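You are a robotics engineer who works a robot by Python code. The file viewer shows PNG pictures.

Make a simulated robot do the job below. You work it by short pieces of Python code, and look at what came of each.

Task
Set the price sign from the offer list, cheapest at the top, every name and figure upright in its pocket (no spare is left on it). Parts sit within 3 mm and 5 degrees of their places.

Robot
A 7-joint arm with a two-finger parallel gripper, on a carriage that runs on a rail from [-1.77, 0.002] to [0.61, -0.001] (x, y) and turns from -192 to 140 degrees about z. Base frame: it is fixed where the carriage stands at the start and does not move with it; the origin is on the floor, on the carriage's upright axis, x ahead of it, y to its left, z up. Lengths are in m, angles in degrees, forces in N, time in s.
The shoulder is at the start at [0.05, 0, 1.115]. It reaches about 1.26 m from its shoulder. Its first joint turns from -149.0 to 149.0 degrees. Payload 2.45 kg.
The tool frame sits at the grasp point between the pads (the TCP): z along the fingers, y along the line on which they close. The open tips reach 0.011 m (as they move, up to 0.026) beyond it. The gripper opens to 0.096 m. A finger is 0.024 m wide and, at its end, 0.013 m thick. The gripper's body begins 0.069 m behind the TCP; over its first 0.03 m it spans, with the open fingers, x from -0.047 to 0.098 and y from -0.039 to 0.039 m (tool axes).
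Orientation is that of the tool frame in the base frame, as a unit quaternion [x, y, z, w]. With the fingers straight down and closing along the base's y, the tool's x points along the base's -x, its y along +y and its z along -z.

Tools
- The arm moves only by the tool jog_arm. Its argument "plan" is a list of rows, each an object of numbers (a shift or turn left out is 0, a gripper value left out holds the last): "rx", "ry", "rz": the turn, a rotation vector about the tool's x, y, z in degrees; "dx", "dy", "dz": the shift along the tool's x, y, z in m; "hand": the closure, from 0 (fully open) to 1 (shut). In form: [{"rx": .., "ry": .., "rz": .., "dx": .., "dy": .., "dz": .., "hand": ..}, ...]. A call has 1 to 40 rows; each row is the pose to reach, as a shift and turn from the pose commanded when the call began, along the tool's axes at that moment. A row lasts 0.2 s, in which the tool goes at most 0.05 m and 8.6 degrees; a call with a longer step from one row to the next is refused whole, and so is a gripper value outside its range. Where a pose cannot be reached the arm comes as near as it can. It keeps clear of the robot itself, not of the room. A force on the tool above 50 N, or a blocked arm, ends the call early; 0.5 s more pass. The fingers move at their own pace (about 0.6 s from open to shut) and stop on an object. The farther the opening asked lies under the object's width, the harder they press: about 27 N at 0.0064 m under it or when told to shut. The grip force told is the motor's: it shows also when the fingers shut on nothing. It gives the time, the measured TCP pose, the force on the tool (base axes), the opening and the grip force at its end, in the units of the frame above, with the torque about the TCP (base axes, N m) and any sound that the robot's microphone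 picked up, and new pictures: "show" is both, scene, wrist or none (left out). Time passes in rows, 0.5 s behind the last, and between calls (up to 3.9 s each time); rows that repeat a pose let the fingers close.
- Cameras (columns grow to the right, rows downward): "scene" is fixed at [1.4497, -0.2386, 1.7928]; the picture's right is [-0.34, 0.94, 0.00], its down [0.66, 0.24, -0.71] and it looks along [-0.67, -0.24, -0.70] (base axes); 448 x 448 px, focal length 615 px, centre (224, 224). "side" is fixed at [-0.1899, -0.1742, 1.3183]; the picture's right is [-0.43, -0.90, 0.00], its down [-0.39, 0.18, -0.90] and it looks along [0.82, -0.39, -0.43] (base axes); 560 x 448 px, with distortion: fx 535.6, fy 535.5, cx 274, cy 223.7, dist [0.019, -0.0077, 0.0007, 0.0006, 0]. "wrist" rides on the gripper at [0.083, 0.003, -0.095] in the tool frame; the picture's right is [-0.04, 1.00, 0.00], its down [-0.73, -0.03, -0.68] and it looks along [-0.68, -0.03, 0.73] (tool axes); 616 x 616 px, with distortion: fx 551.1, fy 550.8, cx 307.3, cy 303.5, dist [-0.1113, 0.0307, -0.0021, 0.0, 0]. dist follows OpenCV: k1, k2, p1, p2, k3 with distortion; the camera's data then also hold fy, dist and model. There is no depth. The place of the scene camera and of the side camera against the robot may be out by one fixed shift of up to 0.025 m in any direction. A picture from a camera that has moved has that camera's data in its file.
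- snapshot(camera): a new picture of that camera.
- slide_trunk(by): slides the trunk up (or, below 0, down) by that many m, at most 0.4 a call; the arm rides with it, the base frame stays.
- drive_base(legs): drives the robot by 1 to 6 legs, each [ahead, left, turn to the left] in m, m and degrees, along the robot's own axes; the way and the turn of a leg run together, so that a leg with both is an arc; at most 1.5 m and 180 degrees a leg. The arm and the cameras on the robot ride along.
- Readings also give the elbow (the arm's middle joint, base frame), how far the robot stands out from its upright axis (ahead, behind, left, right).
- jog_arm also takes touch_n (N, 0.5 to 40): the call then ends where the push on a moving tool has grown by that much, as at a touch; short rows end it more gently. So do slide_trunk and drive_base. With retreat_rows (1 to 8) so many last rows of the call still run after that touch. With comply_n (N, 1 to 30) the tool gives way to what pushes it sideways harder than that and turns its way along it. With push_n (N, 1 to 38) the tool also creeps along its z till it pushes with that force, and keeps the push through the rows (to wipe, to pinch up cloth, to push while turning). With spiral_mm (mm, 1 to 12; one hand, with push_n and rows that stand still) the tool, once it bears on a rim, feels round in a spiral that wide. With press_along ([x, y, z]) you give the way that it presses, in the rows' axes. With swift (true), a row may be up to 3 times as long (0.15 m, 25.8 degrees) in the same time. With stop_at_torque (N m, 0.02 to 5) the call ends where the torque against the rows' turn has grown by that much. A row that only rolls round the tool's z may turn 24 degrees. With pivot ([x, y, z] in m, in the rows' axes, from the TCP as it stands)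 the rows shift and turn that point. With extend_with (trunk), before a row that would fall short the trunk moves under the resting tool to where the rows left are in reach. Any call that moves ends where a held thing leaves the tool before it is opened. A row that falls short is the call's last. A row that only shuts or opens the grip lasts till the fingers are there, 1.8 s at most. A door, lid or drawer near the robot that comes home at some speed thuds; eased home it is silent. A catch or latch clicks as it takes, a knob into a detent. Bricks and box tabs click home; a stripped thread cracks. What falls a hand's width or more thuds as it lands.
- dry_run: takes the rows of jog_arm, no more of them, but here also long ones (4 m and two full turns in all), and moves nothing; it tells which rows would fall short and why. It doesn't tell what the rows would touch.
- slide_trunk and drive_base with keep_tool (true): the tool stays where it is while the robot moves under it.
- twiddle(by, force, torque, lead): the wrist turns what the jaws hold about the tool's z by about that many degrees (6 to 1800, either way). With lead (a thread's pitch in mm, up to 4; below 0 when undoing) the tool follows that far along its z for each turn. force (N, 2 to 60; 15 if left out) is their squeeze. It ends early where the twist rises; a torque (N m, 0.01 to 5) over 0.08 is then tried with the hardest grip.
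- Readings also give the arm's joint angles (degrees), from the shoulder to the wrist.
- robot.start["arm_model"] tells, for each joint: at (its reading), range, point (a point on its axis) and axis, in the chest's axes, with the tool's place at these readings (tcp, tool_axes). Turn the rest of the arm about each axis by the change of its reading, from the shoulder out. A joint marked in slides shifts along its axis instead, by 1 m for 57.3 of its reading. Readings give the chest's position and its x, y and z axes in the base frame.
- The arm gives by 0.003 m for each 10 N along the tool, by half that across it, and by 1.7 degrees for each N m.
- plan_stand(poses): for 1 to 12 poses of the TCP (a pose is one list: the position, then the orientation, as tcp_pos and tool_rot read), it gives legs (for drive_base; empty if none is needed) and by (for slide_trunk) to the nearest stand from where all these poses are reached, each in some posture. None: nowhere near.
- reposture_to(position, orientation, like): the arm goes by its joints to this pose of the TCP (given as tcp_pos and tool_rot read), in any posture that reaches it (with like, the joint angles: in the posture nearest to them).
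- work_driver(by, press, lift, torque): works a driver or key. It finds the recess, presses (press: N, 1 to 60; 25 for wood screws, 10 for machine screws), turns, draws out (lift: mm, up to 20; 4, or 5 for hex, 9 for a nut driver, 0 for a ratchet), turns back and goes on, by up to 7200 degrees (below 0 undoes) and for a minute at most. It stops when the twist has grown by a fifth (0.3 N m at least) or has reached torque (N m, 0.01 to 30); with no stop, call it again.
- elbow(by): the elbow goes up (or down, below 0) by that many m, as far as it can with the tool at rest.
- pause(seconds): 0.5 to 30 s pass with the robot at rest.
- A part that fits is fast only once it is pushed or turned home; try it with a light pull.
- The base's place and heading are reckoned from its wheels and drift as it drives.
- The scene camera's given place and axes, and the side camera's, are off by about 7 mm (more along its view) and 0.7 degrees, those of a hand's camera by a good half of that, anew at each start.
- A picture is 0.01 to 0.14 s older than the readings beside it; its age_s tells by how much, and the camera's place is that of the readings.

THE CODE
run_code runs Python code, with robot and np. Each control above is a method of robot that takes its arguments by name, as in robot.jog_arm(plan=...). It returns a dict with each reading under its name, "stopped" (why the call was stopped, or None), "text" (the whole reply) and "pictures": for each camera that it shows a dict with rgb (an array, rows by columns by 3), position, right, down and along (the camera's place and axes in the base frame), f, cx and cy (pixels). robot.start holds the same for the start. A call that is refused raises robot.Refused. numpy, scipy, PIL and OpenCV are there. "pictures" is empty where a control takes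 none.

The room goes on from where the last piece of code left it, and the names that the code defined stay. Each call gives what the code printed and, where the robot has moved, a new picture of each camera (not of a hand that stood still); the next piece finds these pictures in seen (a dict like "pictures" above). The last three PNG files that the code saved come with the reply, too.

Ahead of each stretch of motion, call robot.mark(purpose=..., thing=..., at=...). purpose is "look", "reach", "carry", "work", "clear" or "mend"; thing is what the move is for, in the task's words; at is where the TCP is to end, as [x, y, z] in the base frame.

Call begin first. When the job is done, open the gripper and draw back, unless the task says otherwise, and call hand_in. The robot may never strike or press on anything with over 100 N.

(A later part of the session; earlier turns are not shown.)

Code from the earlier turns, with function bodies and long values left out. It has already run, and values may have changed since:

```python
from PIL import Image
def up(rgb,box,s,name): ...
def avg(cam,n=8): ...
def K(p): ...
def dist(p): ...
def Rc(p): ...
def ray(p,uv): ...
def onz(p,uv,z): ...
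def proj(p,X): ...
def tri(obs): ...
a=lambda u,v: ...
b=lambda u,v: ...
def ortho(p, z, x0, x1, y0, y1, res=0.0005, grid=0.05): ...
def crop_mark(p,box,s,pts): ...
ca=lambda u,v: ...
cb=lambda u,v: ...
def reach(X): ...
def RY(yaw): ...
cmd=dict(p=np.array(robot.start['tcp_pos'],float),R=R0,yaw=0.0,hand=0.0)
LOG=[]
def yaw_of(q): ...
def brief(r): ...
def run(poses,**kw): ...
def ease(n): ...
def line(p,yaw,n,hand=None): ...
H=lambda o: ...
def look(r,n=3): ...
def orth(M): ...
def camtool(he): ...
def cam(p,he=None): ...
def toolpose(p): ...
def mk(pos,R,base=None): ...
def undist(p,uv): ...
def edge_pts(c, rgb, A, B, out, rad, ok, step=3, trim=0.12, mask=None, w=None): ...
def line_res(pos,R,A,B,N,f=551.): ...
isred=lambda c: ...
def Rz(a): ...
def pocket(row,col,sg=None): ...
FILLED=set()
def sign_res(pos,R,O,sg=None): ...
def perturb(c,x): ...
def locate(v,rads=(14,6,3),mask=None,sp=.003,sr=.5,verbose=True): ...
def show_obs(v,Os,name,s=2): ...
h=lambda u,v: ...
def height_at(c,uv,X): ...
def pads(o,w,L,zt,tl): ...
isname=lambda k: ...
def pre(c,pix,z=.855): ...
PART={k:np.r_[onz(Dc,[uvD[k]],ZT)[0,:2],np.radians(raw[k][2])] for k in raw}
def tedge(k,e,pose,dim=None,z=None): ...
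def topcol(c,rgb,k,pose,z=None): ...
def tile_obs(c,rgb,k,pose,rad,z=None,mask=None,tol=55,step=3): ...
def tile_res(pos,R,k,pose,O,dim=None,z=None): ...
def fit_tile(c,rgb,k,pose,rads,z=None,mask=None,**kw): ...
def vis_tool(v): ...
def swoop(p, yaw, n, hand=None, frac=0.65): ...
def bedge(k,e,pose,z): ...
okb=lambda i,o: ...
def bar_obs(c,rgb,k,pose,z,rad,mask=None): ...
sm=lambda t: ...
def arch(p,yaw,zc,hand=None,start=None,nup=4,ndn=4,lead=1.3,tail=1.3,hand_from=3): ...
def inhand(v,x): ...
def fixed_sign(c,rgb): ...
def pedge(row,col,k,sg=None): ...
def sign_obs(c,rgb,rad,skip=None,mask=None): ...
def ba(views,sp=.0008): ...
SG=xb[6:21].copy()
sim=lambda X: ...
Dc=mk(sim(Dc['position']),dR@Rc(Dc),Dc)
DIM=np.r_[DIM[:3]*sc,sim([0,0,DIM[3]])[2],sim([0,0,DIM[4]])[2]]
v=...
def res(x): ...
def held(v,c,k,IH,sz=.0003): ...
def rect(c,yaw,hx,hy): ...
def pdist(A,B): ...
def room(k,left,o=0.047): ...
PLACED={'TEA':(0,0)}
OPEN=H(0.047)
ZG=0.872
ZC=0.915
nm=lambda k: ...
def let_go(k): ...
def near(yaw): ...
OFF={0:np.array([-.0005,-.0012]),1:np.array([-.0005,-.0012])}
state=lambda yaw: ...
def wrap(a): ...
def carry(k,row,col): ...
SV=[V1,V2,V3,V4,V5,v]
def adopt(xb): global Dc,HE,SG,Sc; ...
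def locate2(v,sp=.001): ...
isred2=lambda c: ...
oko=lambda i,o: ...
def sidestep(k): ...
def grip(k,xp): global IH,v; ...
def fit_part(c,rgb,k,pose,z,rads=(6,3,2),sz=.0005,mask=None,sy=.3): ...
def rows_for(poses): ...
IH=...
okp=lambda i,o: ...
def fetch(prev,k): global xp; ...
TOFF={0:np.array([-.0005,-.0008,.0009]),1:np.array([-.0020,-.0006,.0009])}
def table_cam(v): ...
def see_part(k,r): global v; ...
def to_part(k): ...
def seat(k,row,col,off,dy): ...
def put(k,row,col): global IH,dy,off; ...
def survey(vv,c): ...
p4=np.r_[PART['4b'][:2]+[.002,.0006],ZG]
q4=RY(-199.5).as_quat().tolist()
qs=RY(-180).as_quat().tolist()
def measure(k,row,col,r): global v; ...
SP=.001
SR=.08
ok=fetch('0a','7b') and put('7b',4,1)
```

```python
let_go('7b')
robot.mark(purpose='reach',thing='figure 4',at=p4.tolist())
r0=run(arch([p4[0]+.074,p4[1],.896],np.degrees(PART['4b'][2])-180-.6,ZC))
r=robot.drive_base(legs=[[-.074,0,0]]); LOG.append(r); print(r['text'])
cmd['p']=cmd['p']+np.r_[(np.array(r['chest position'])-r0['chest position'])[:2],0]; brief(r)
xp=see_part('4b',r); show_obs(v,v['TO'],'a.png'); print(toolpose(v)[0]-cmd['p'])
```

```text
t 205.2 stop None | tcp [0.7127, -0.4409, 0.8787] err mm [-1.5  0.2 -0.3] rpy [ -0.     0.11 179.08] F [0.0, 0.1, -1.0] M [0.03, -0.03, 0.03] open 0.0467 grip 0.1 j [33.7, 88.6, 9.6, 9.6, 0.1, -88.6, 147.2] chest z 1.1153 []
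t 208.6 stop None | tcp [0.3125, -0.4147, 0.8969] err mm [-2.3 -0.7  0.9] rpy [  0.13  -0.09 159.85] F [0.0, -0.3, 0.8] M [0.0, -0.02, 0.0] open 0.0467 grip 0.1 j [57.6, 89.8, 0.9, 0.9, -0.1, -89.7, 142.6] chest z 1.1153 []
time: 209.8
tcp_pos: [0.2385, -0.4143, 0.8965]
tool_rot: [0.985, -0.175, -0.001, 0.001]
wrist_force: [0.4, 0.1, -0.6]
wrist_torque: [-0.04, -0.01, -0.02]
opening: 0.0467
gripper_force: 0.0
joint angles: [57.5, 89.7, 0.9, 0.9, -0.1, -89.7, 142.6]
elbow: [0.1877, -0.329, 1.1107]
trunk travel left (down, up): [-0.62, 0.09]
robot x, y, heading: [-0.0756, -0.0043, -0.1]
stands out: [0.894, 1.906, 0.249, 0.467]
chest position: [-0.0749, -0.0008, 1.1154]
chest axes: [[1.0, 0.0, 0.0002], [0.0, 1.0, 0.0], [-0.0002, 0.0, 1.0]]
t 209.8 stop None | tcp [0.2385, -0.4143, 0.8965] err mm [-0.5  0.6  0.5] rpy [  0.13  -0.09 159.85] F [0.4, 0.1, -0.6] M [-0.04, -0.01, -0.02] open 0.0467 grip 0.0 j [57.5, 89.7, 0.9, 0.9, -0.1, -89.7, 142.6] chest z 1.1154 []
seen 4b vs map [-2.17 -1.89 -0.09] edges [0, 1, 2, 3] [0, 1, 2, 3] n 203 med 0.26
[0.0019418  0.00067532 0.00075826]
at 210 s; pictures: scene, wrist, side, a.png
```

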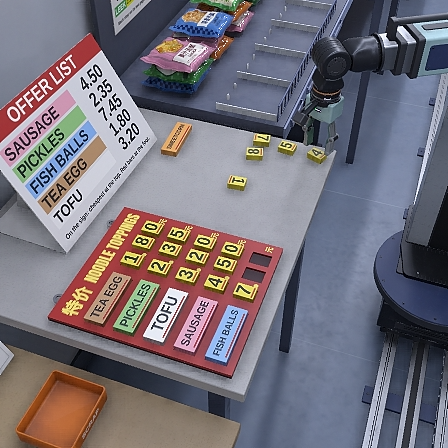

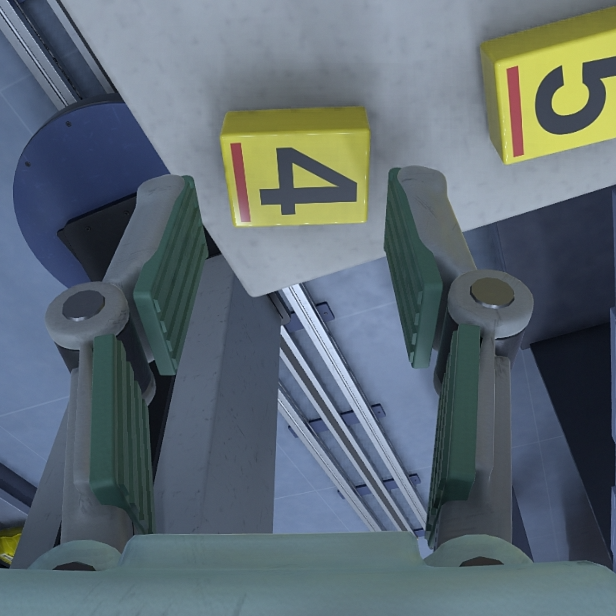

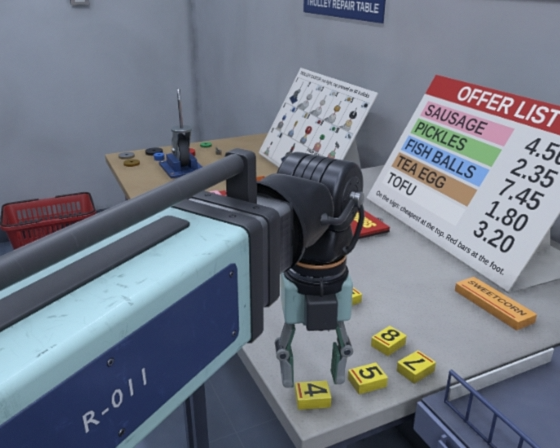

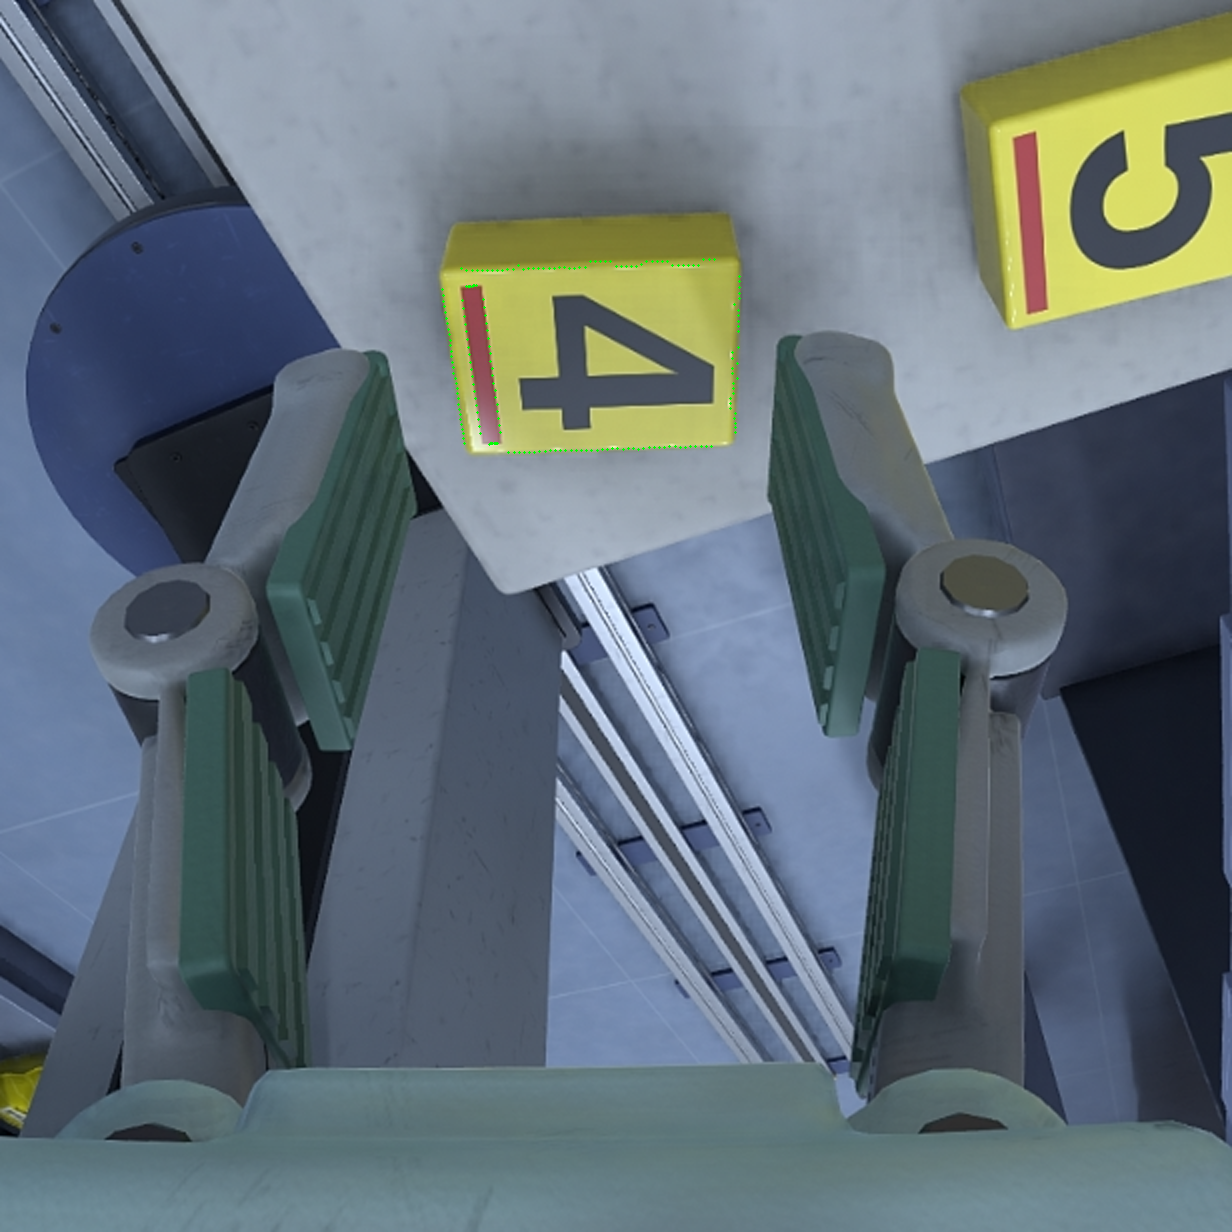

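```python
cmd['p']=cmd['p']+[.0018,.0009,0]
xp=see_part('4b',LOG[-1]); xp[2]-=np.radians(.8); SP=.0015; SR=.1
ok=grip('4b',xp) and put('4b',4,2); print(ok)
```

```text
seen 4b vs map [-0.35 -1.02  0.03] edges [0, 1, 2, 3] [0, 1, 2, 3] n 204 med 0.26
room [(16.9, '5b'), (74.8, '5b')]
t 211.5 stop None | tcp [0.2376, -0.4138, 0.872] err mm [-3.   0.8  0. ] rpy [  0.13  -0.09 159.85] F [0.3, 0.6, 1.9] M [0.03, 0.03, -0.03] open 0.0398 grip 16.5 j [57.6, 86.9, 0.9, 0.9, -0.1, -86.9, 142.6] chest z 1.1154 []
in hand [ 0.67 -0.13 17.25] -179.4 edges [0, 1, 3] [0, 1, 2, 3] med 0.25 free z -0.29 bar [ 12.63 -12.66]
t 215.0 stop None | tcp [0.66, -0.4397, 0.888] err mm [-1.3  0.8 -1. ] rpy [  -0.     -0.34 -179.89] F [-0.7, 0.0, 0.2] M [0.03, 0.04, 0.02] open 0.0398 grip 26.3 j [32.6, 89.4, 10.1, 10.1, -0.2, -89.6, 147.3] chest z 1.1154 []
n 219 med 0.11 d [ 0.53  1.48 -0.44] [-0.15  0.11  0.02]
held: change in hand [0.24 0.01 1.46 0.  ] edges [0, 1, 2, 3] [0, 1, 2, 3] med 0.29
>> off mm [0.71 1.9 ] deg 1.42 top above sign 19.0 vis-cmd [-1.06  1.47  0.69]
t 216.3 stop None | tcp [0.6595, -0.4407, 0.8799] err mm [-1.4  1.3  0.9] rpy [   0.11   -0.34 -179.89] F [-0.4, -0.4, 2.0] M [-0.07, -0.04, 0.0] open 0.0398 grip 26.6 j [32.7, 88.7, 10.1, 10.1, -0.2, -88.9, 147.2] chest z 1.1154 []
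n 258 med 0.11 d [-0.57  0.52 -0.09] [-0.02  0.03 -0.01]
held: change in hand [ 0.14  0.01  1.08 -0.  ] edges [0, 1, 2, 3] [0, 1, 2, 3] med 0.3
>> off mm [-0.36  0.64] deg 1.05 top above sign 9.9 vis-cmd [-1.69  1.72  1.66]
seated True
True
at 216 s; pictures: scene, wrist, side
```

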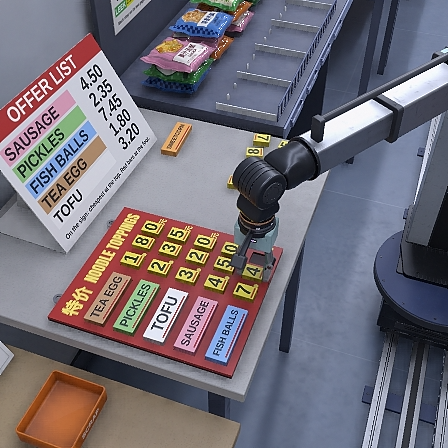

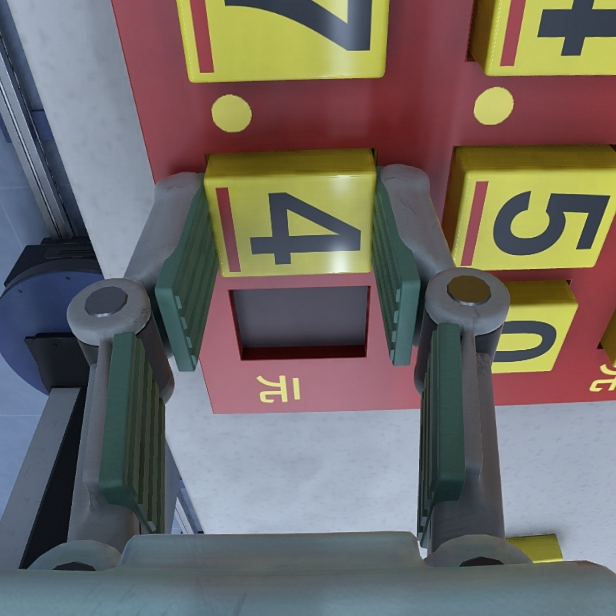

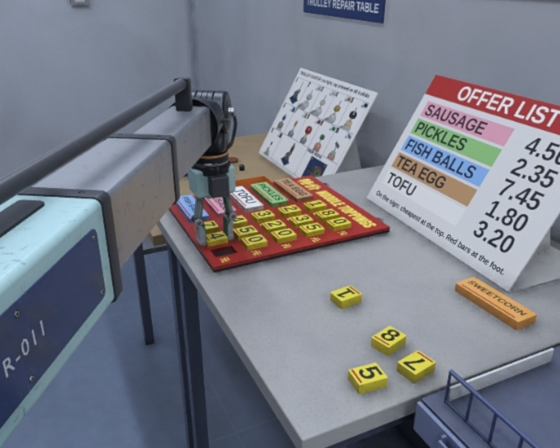

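```python
OFF[1]=np.array([-.0014,.0016]); TOFF[1]=np.array([-.0018,.0006,.0009])
if fetch('4b','5b'):
    IH=(IH[0],180*round(IH[1]/180)-.2)
    off,dy=carry('5b',4,3); show_obs(v,v['O']+v['TO'],'a.png')
    c=locate2(v,SP); x=held(v,c,'5b',IH,sz=1e-5); off2=x[:2]-pocket(4,3)[:2]; print(off2*1e3,(x[3]-SG[2])*1e3)
```

```text
t 217.1 stop None | tcp [0.66, -0.4403, 0.8791] err mm [-0.9  1.7  0.1] rpy [   0.11   -0.23 -179.89] F [-1.1, 0.4, -0.2] M [0.0, 0.01, 0.0] open 0.0468 grip 0.1 j [32.7, 88.6, 10.1, 10.1, -0.2, -88.8, 147.2] chest z 1.1154 []
t 220.8 stop None | tcp [0.233, -0.4914, 0.8953] err mm [-2.5 -0.   1.3] rpy [  0.23  -0.1  175.18] F [-0.2, -0.3, 0.1] M [-0.01, 0.01, -0.02] open 0.0468 grip 0.0 j [62.2, 89.7, 2.7, 2.7, -0.1, -89.5, 122.6] chest z 1.1154 []
seen 5b vs map [1.63 0.08 0.15] edges [0, 1, 2, 3] [0, 1, 2, 3] n 208 med 0.3
room [(9.1, '7a'), (69.1, '7a')]
t 222.5 stop None | tcp [0.2355, -0.4916, 0.8725] err mm [-1.7 -0.7  0.5] rpy [  0.23   0.01 174.61] F [-0.1, 0.2, 0.7] M [0.01, 0.0, 0.0] open 0.0403 grip 16.7 j [62.1, 87.3, 2.8, 2.8, -0.1, -87.2, 123.3] chest z 1.1154 []
in hand [-0.77 -0.1  17.47] -179.43 edges [0, 1, 2, 3] [0, 1, 2, 3] med 0.27 free z -0.71 bar [ 12.58 -12.59]
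t 226.0 stop None | tcp [0.618, -0.4404, 0.889] err mm [-0.4  2.1  0. ] rpy [   0.      0.11 -179.66] F [1.0, -0.2, -1.1] M [-0.05, -0.02, 0.02] open 0.0403 grip 26.3 j [34.5, 89.3, 9.1, 9.1, 0.0, -89.2, 145.1] chest z 1.1154 []
n 121 med 0.09 d [-0.14  0.35  0.14] [-0.05  0.   -0.07]
held: change in hand [ 0.24  0.02  1.59 -0.  ] edges [0, 1, 2, 3] [0, 1, 2, 3] med 0.31
>> off mm [ 0.2  -0.14] deg 1.74 top above sign 19.2 vis-cmd [-1.48  1.46  1.11]
n 121 med 0.09 d [-0.14  0.34  0.15] [-0.05  0.   -0.07]
with ['5a', '0a', '4b'] d [-0.21  0.43 -0.24]
held: change in hand [ 0.23  0.02  1.61 -0.  ] edges [0, 1, 2, 3] [0, 1, 2, 3] med 0.31
[ 0.00662111 -0.03876794] 18.878405157490285
at 226 s; pictures: scene, wrist, side, a.png
```

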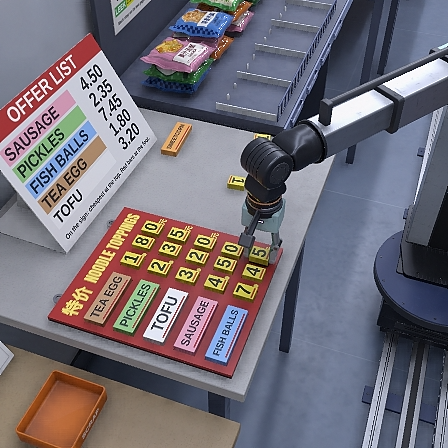

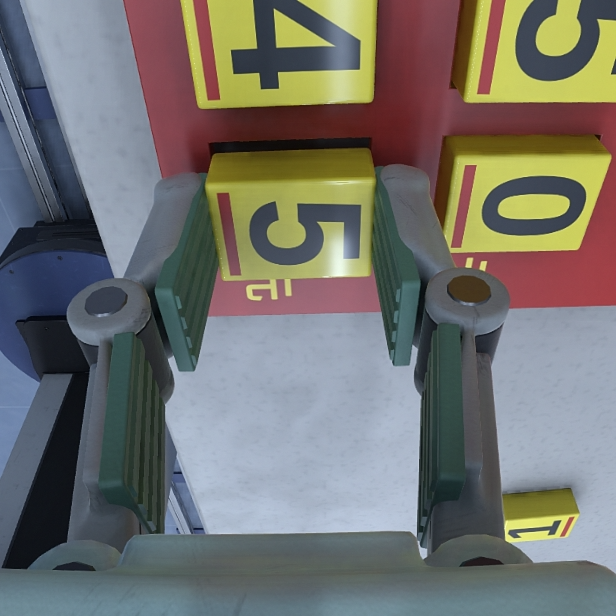

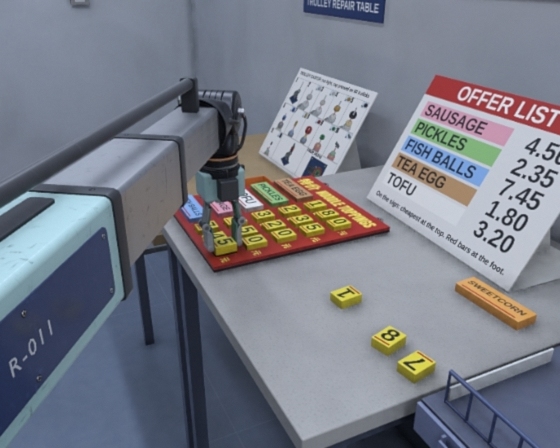

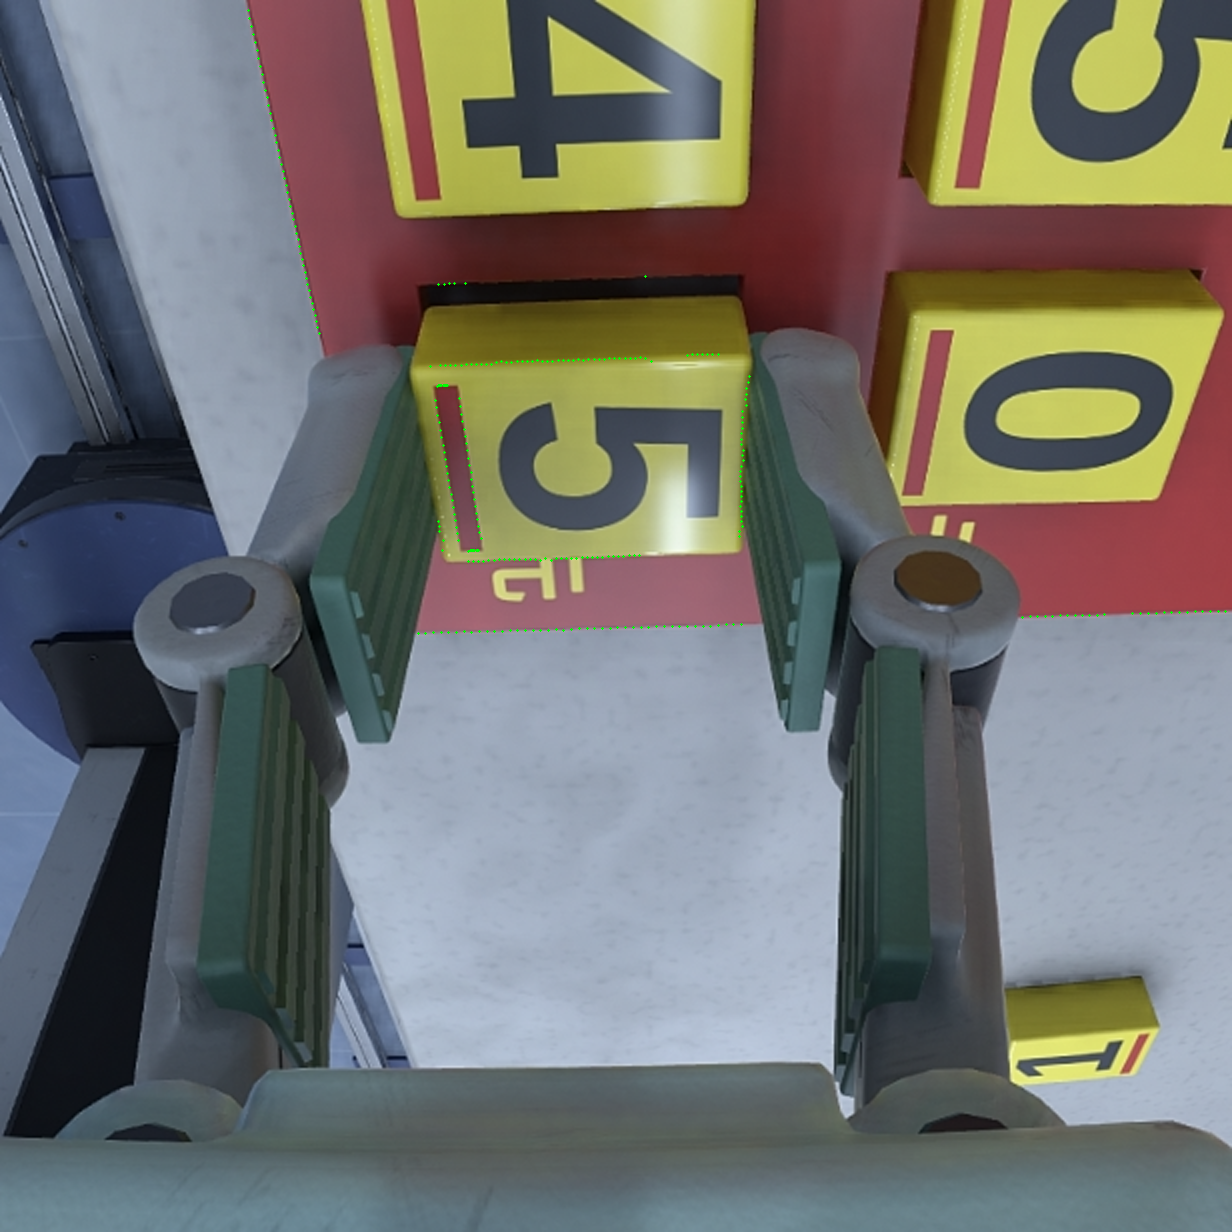

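```python
if seat('5b',4,3,(off+off2)/2,.6):
    end=[0.85,-0.54,1.02]
    robot.mark(purpose='clear',thing='figure 5',at=end)
    p0=cmd['p'].copy(); n=14
    path=[(p0,cmd['yaw'],OPEN)]+[(np.r_[p0[:2]+(np.array(end)-p0)[:2]*sm((i-3)/(n-3)),p0[2]+(end[2]-p0[2])*sm(i/9)],cmd['yaw'],OPEN if i<5 else 0.) for i in range(1,n+1)]
    r=run(path); VF=look(r,4)
    up(VF['rgb'],(0,0,616,540),2,'a.png')
```

```text
t 227.4 stop None | tcp [0.6169, -0.4427, 0.88] err mm [-1.4 -0.2  1. ] rpy [  0.     0.   179.89] F [0.0, 0.9, 4.1] M [-0.01, 0.06, 0.0] open 0.0403 grip 26.6 j [34.6, 88.7, 9.1, 9.1, 0.0, -88.6, 145.6] chest z 1.1155 []
n 123 med 0.08 d [-0.45  1.53  1.15] [-0.01  0.    0.  ]
held: change in hand [ 0.21  0.03  1.6  -0.  ] edges [0, 1, 2, 3] [0, 1, 2, 3] med 0.33
>> off mm [ 0.33 -0.49] deg 1.23 top above sign 10.5 vis-cmd [-1.25  1.04  2.45]
seated True
t 231.1 stop None | tcp [0.8483, -0.5378, 1.0191] err mm [-1.7  2.2 -0.9] rpy [  0.11   0.11 179.89] F [-0.7, -0.4, 0.0] M [0.0, 0.01, -0.01] open 0.0956 grip 0.0 j [31.6, 96.7, 16.4, 16.4, -0.1, -96.6, 148.5] chest z 1.1154 []
at 231 s; pictures: scene, wrist, side, a.png
```

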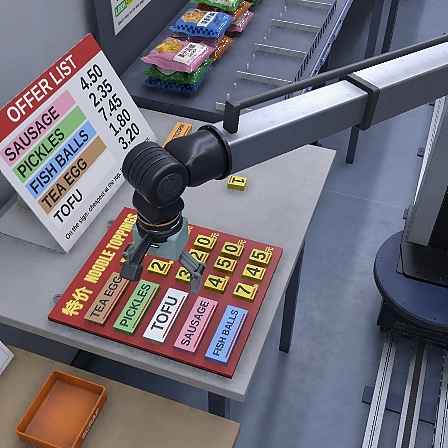

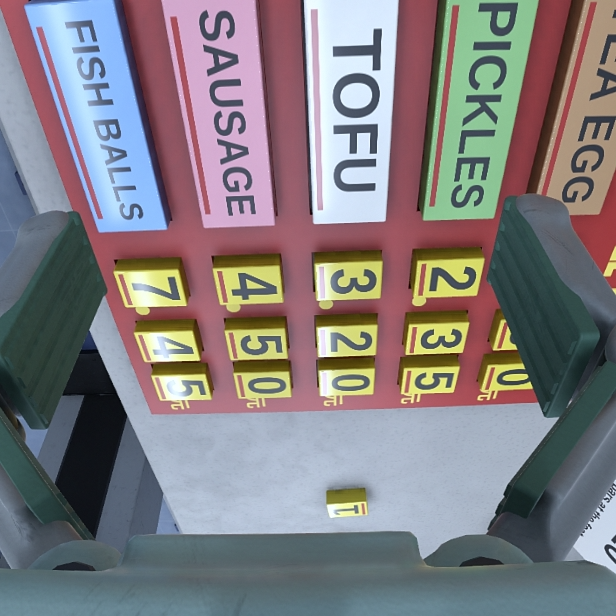

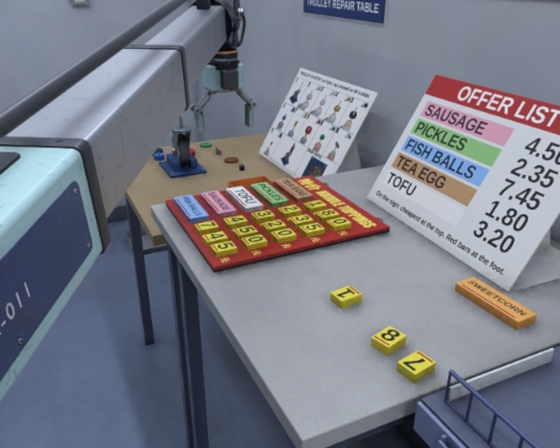

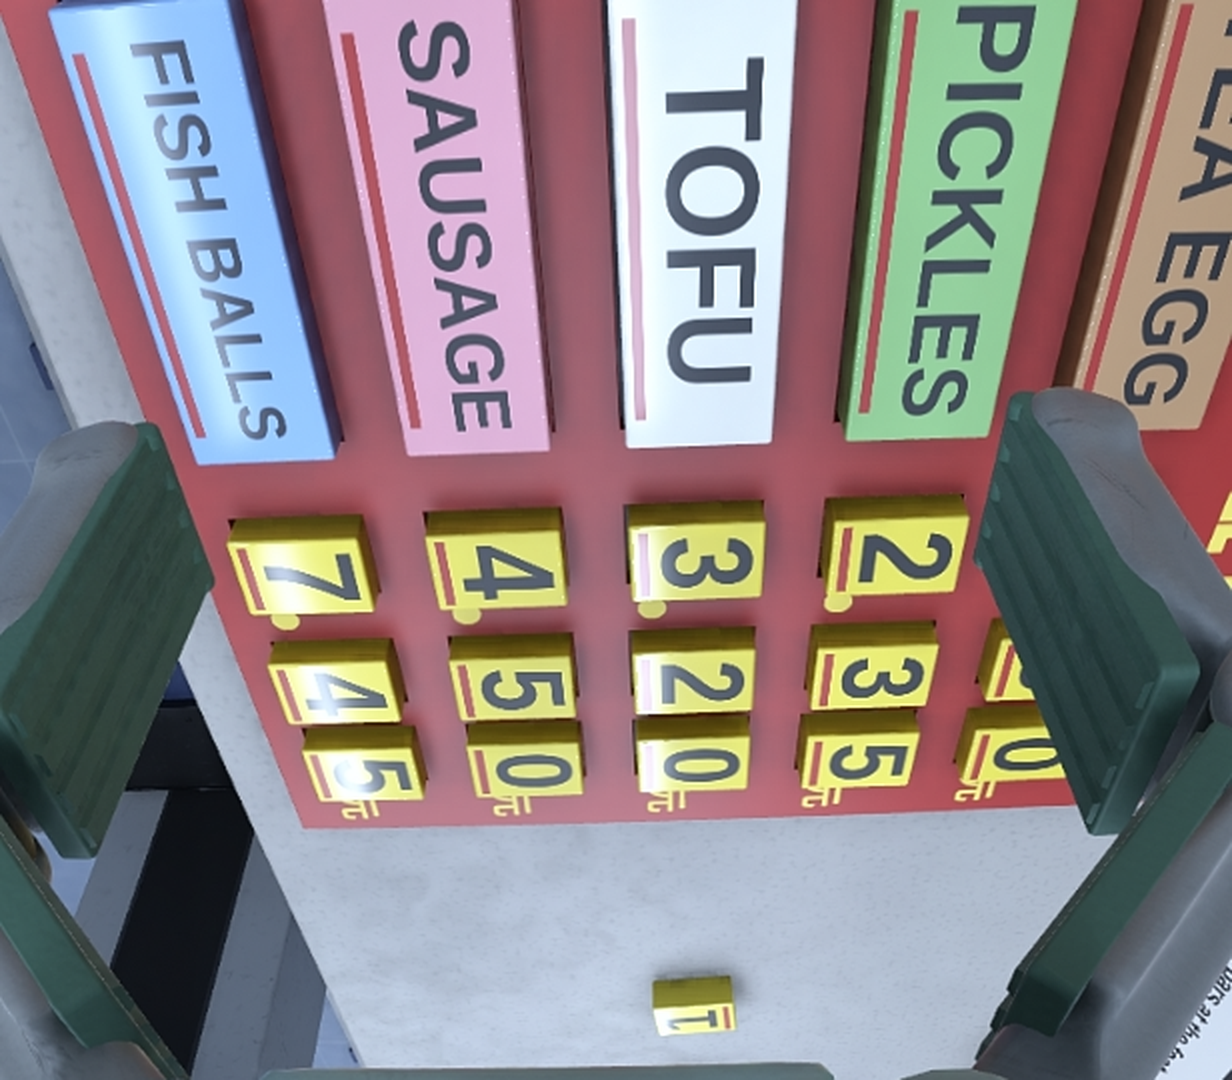

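```python
c=locate(VF,rads=(9,4,2.5),sp=.0015,sr=.1); DF=avg('side',8)
for k,rc in sorted(PLACED.items(),key=lambda t:t[1]):
    pk=pocket(*rc); p0=np.r_[pk[:2],SG[3]]; s_=''
    try:
        x,O,B,f=fit_part(c,VF['rgb'],k,p0,SG[2]+.0097,rads=(4,2),sz=1e-5)
        if len(f)>50: s_='hand %s n=%d'%(np.round((x[:3]-p0)*[1e3,1e3,57.3],1),len(f))
    except Exception: pass
    p,O,f=fit_tile(Dc,DF['rgb'],k,p0,(1.5,1),z=SG[2]+.0097,step=1.5,tol=80)
    print(rc,k,'side',np.round((p-p0)*[1e3,1e3,57.3],1),s_)
Dn=dict(Dc,rgb=DF['rgb'])
Image.fromarray(np.vstack([ortho(Dc,DIM[3],0.18,0.92,-0.85,-0.38,res=.0007),ortho(Dn,DIM[3],0.18,0.92,-0.85,-0.38,res=.0007)])).save('a.png')
Image.fromarray(ortho(c,SG[2]+.0097,0.55,0.91,-0.78,-0.39,res=.0004)).save('b.png')
```

```text
n 172 med 0.08 d [-0.39 -0.16  0.46] [-0.02 -0.01  0.06]
(0, 0) TEA side [ 0.5 -0.6 -0.1] hand [-0.4 -1.   0.1] n=175
(0, 1) 1b side [ 1.1 -1.6  1.5] 
(0, 2) 8b side [ 1.5 -0.4  2.4] 
(0, 3) 0b side [-0.1 -0.3 -1.2] 
(1, 0) PICK side [ 0.5 -0.7  0. ] hand [-1.2 -0.9 -0. ] n=247
(1, 1) 2b side [ 0.9 -1.1 -2.6] hand [-0.3 -0.8  1.2] n=87
(1, 2) 3b side [-0.3 -0.1 -0.7] hand [-1.  -0.2  0.9] n=74
(1, 3) 5c side [-0.3  0.6  0.3] hand [-0.9 -0.5  1.1] n=66
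(2, 0) TOFU side [ 0.5 -0.1 -0.1] hand [-0.8 -0.6 -0. ] n=252
(2, 1) 3a side [0.7 0.1 0.5] hand [ 0.2 -0.8  1.5] n=63
(2, 2) 2a side [0.1 0.3 1. ] 
(2, 3) 0c side [ 0.   0.1 -1.4] 
(3, 0) SAUS side [ 0.2  0.4 -0.1] hand [-0.8 -0.2 -0.2] n=252
(3, 1) 4a side [0.2 0.2 0.4] hand [-0.6 -0.6  0.8] n=86
(3, 2) 5a side [-0.7  1.1  1.4] hand [-1.  -0.2  0.6] n=75
(3, 3) 0a side [ 0.1  0.6 -0. ] hand [-0.1 -0.1  0.5] n=65
(4, 0) FISH side [ 0.3  0.7 -0.2] hand [-0.7 -0.1 -0.2] n=251
(4, 1) 7b side [0.5 1.3 2. ] hand [-0.5 -0.5 -0.2] n=82
(4, 2) 4b side [-0.4  1.8  1.5] hand [-0.6  0.4  0.9] n=57
(4, 3) 5b side [-0.7  0.7  0.6]
at 231 s; pictures: a.png, b.png
```

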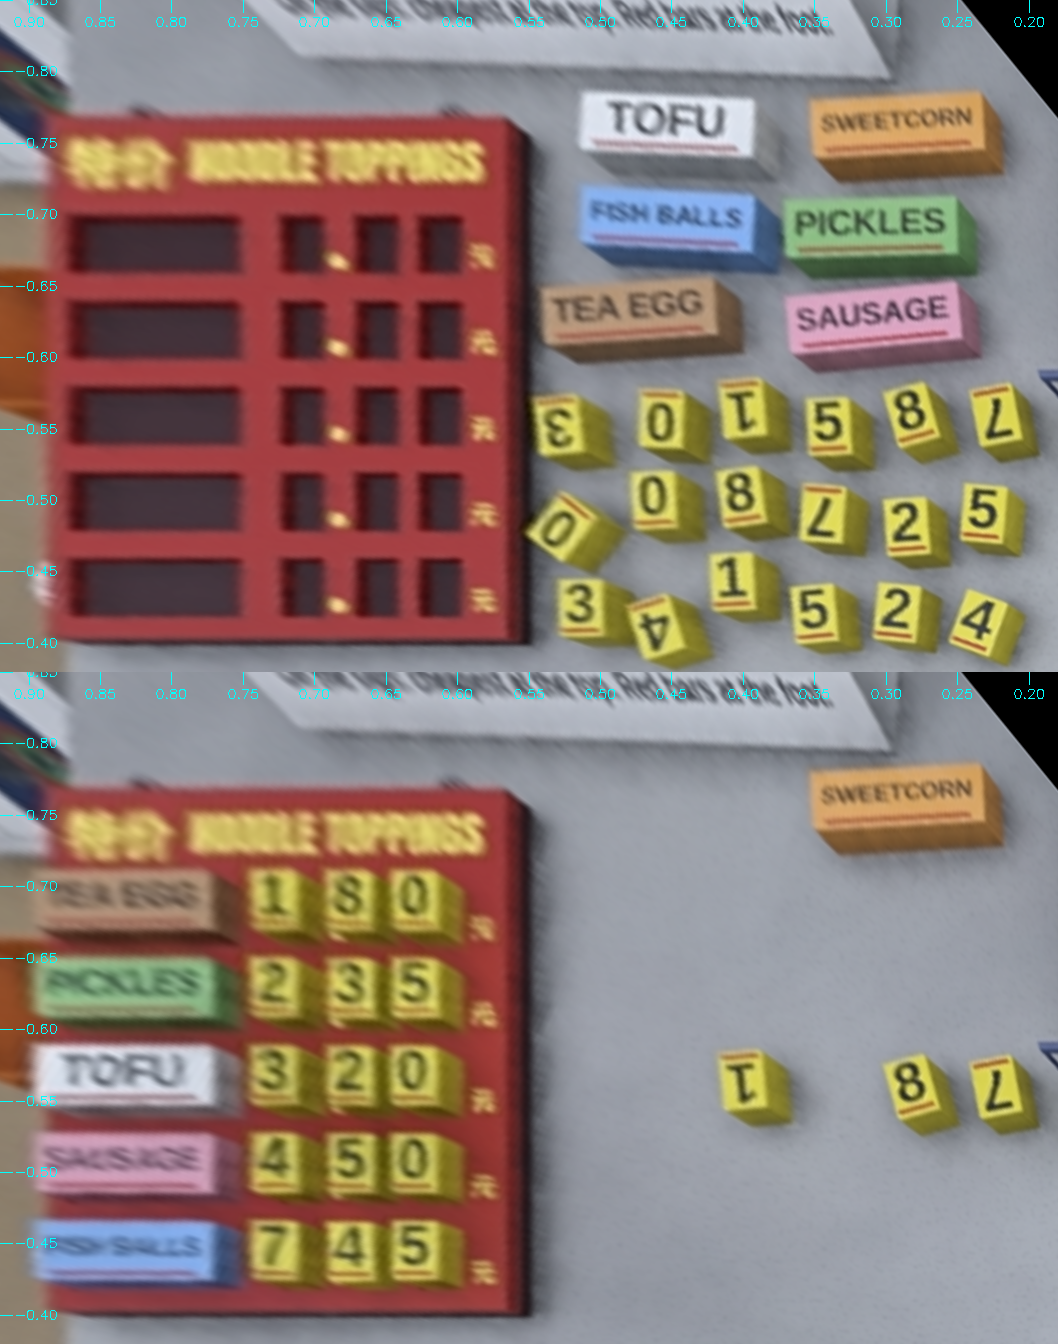

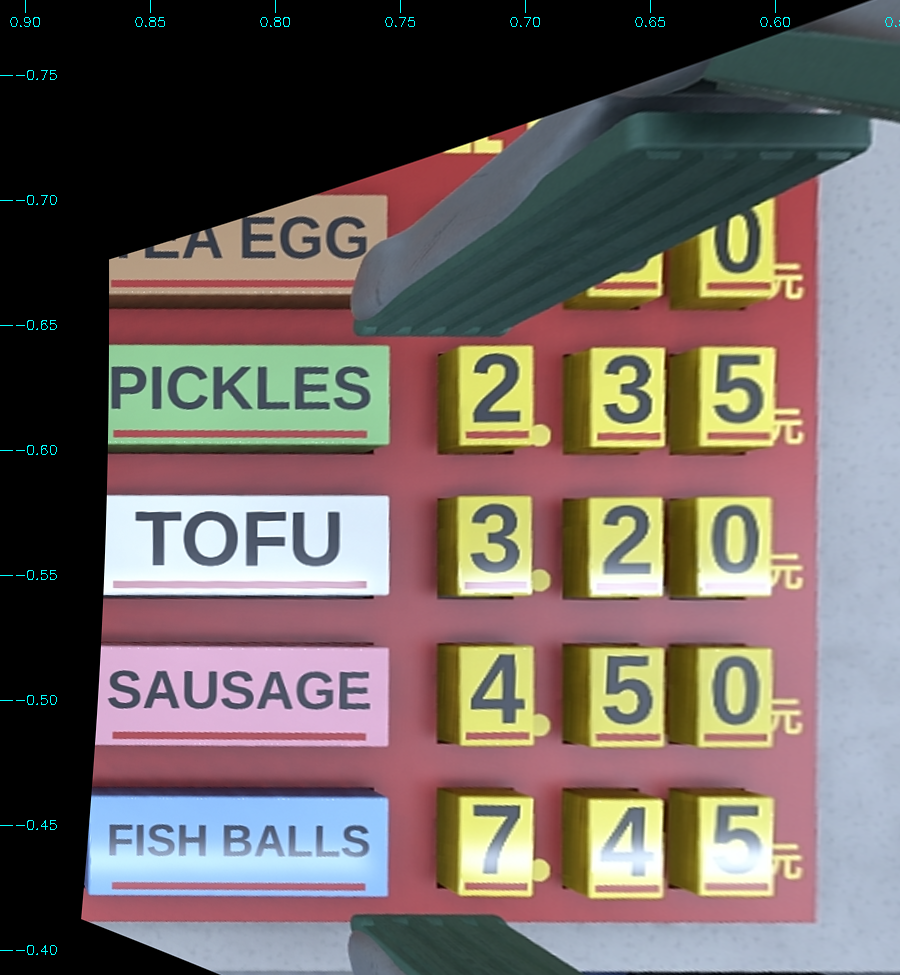

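Request:
hand_in()

```text
Handed in.
```

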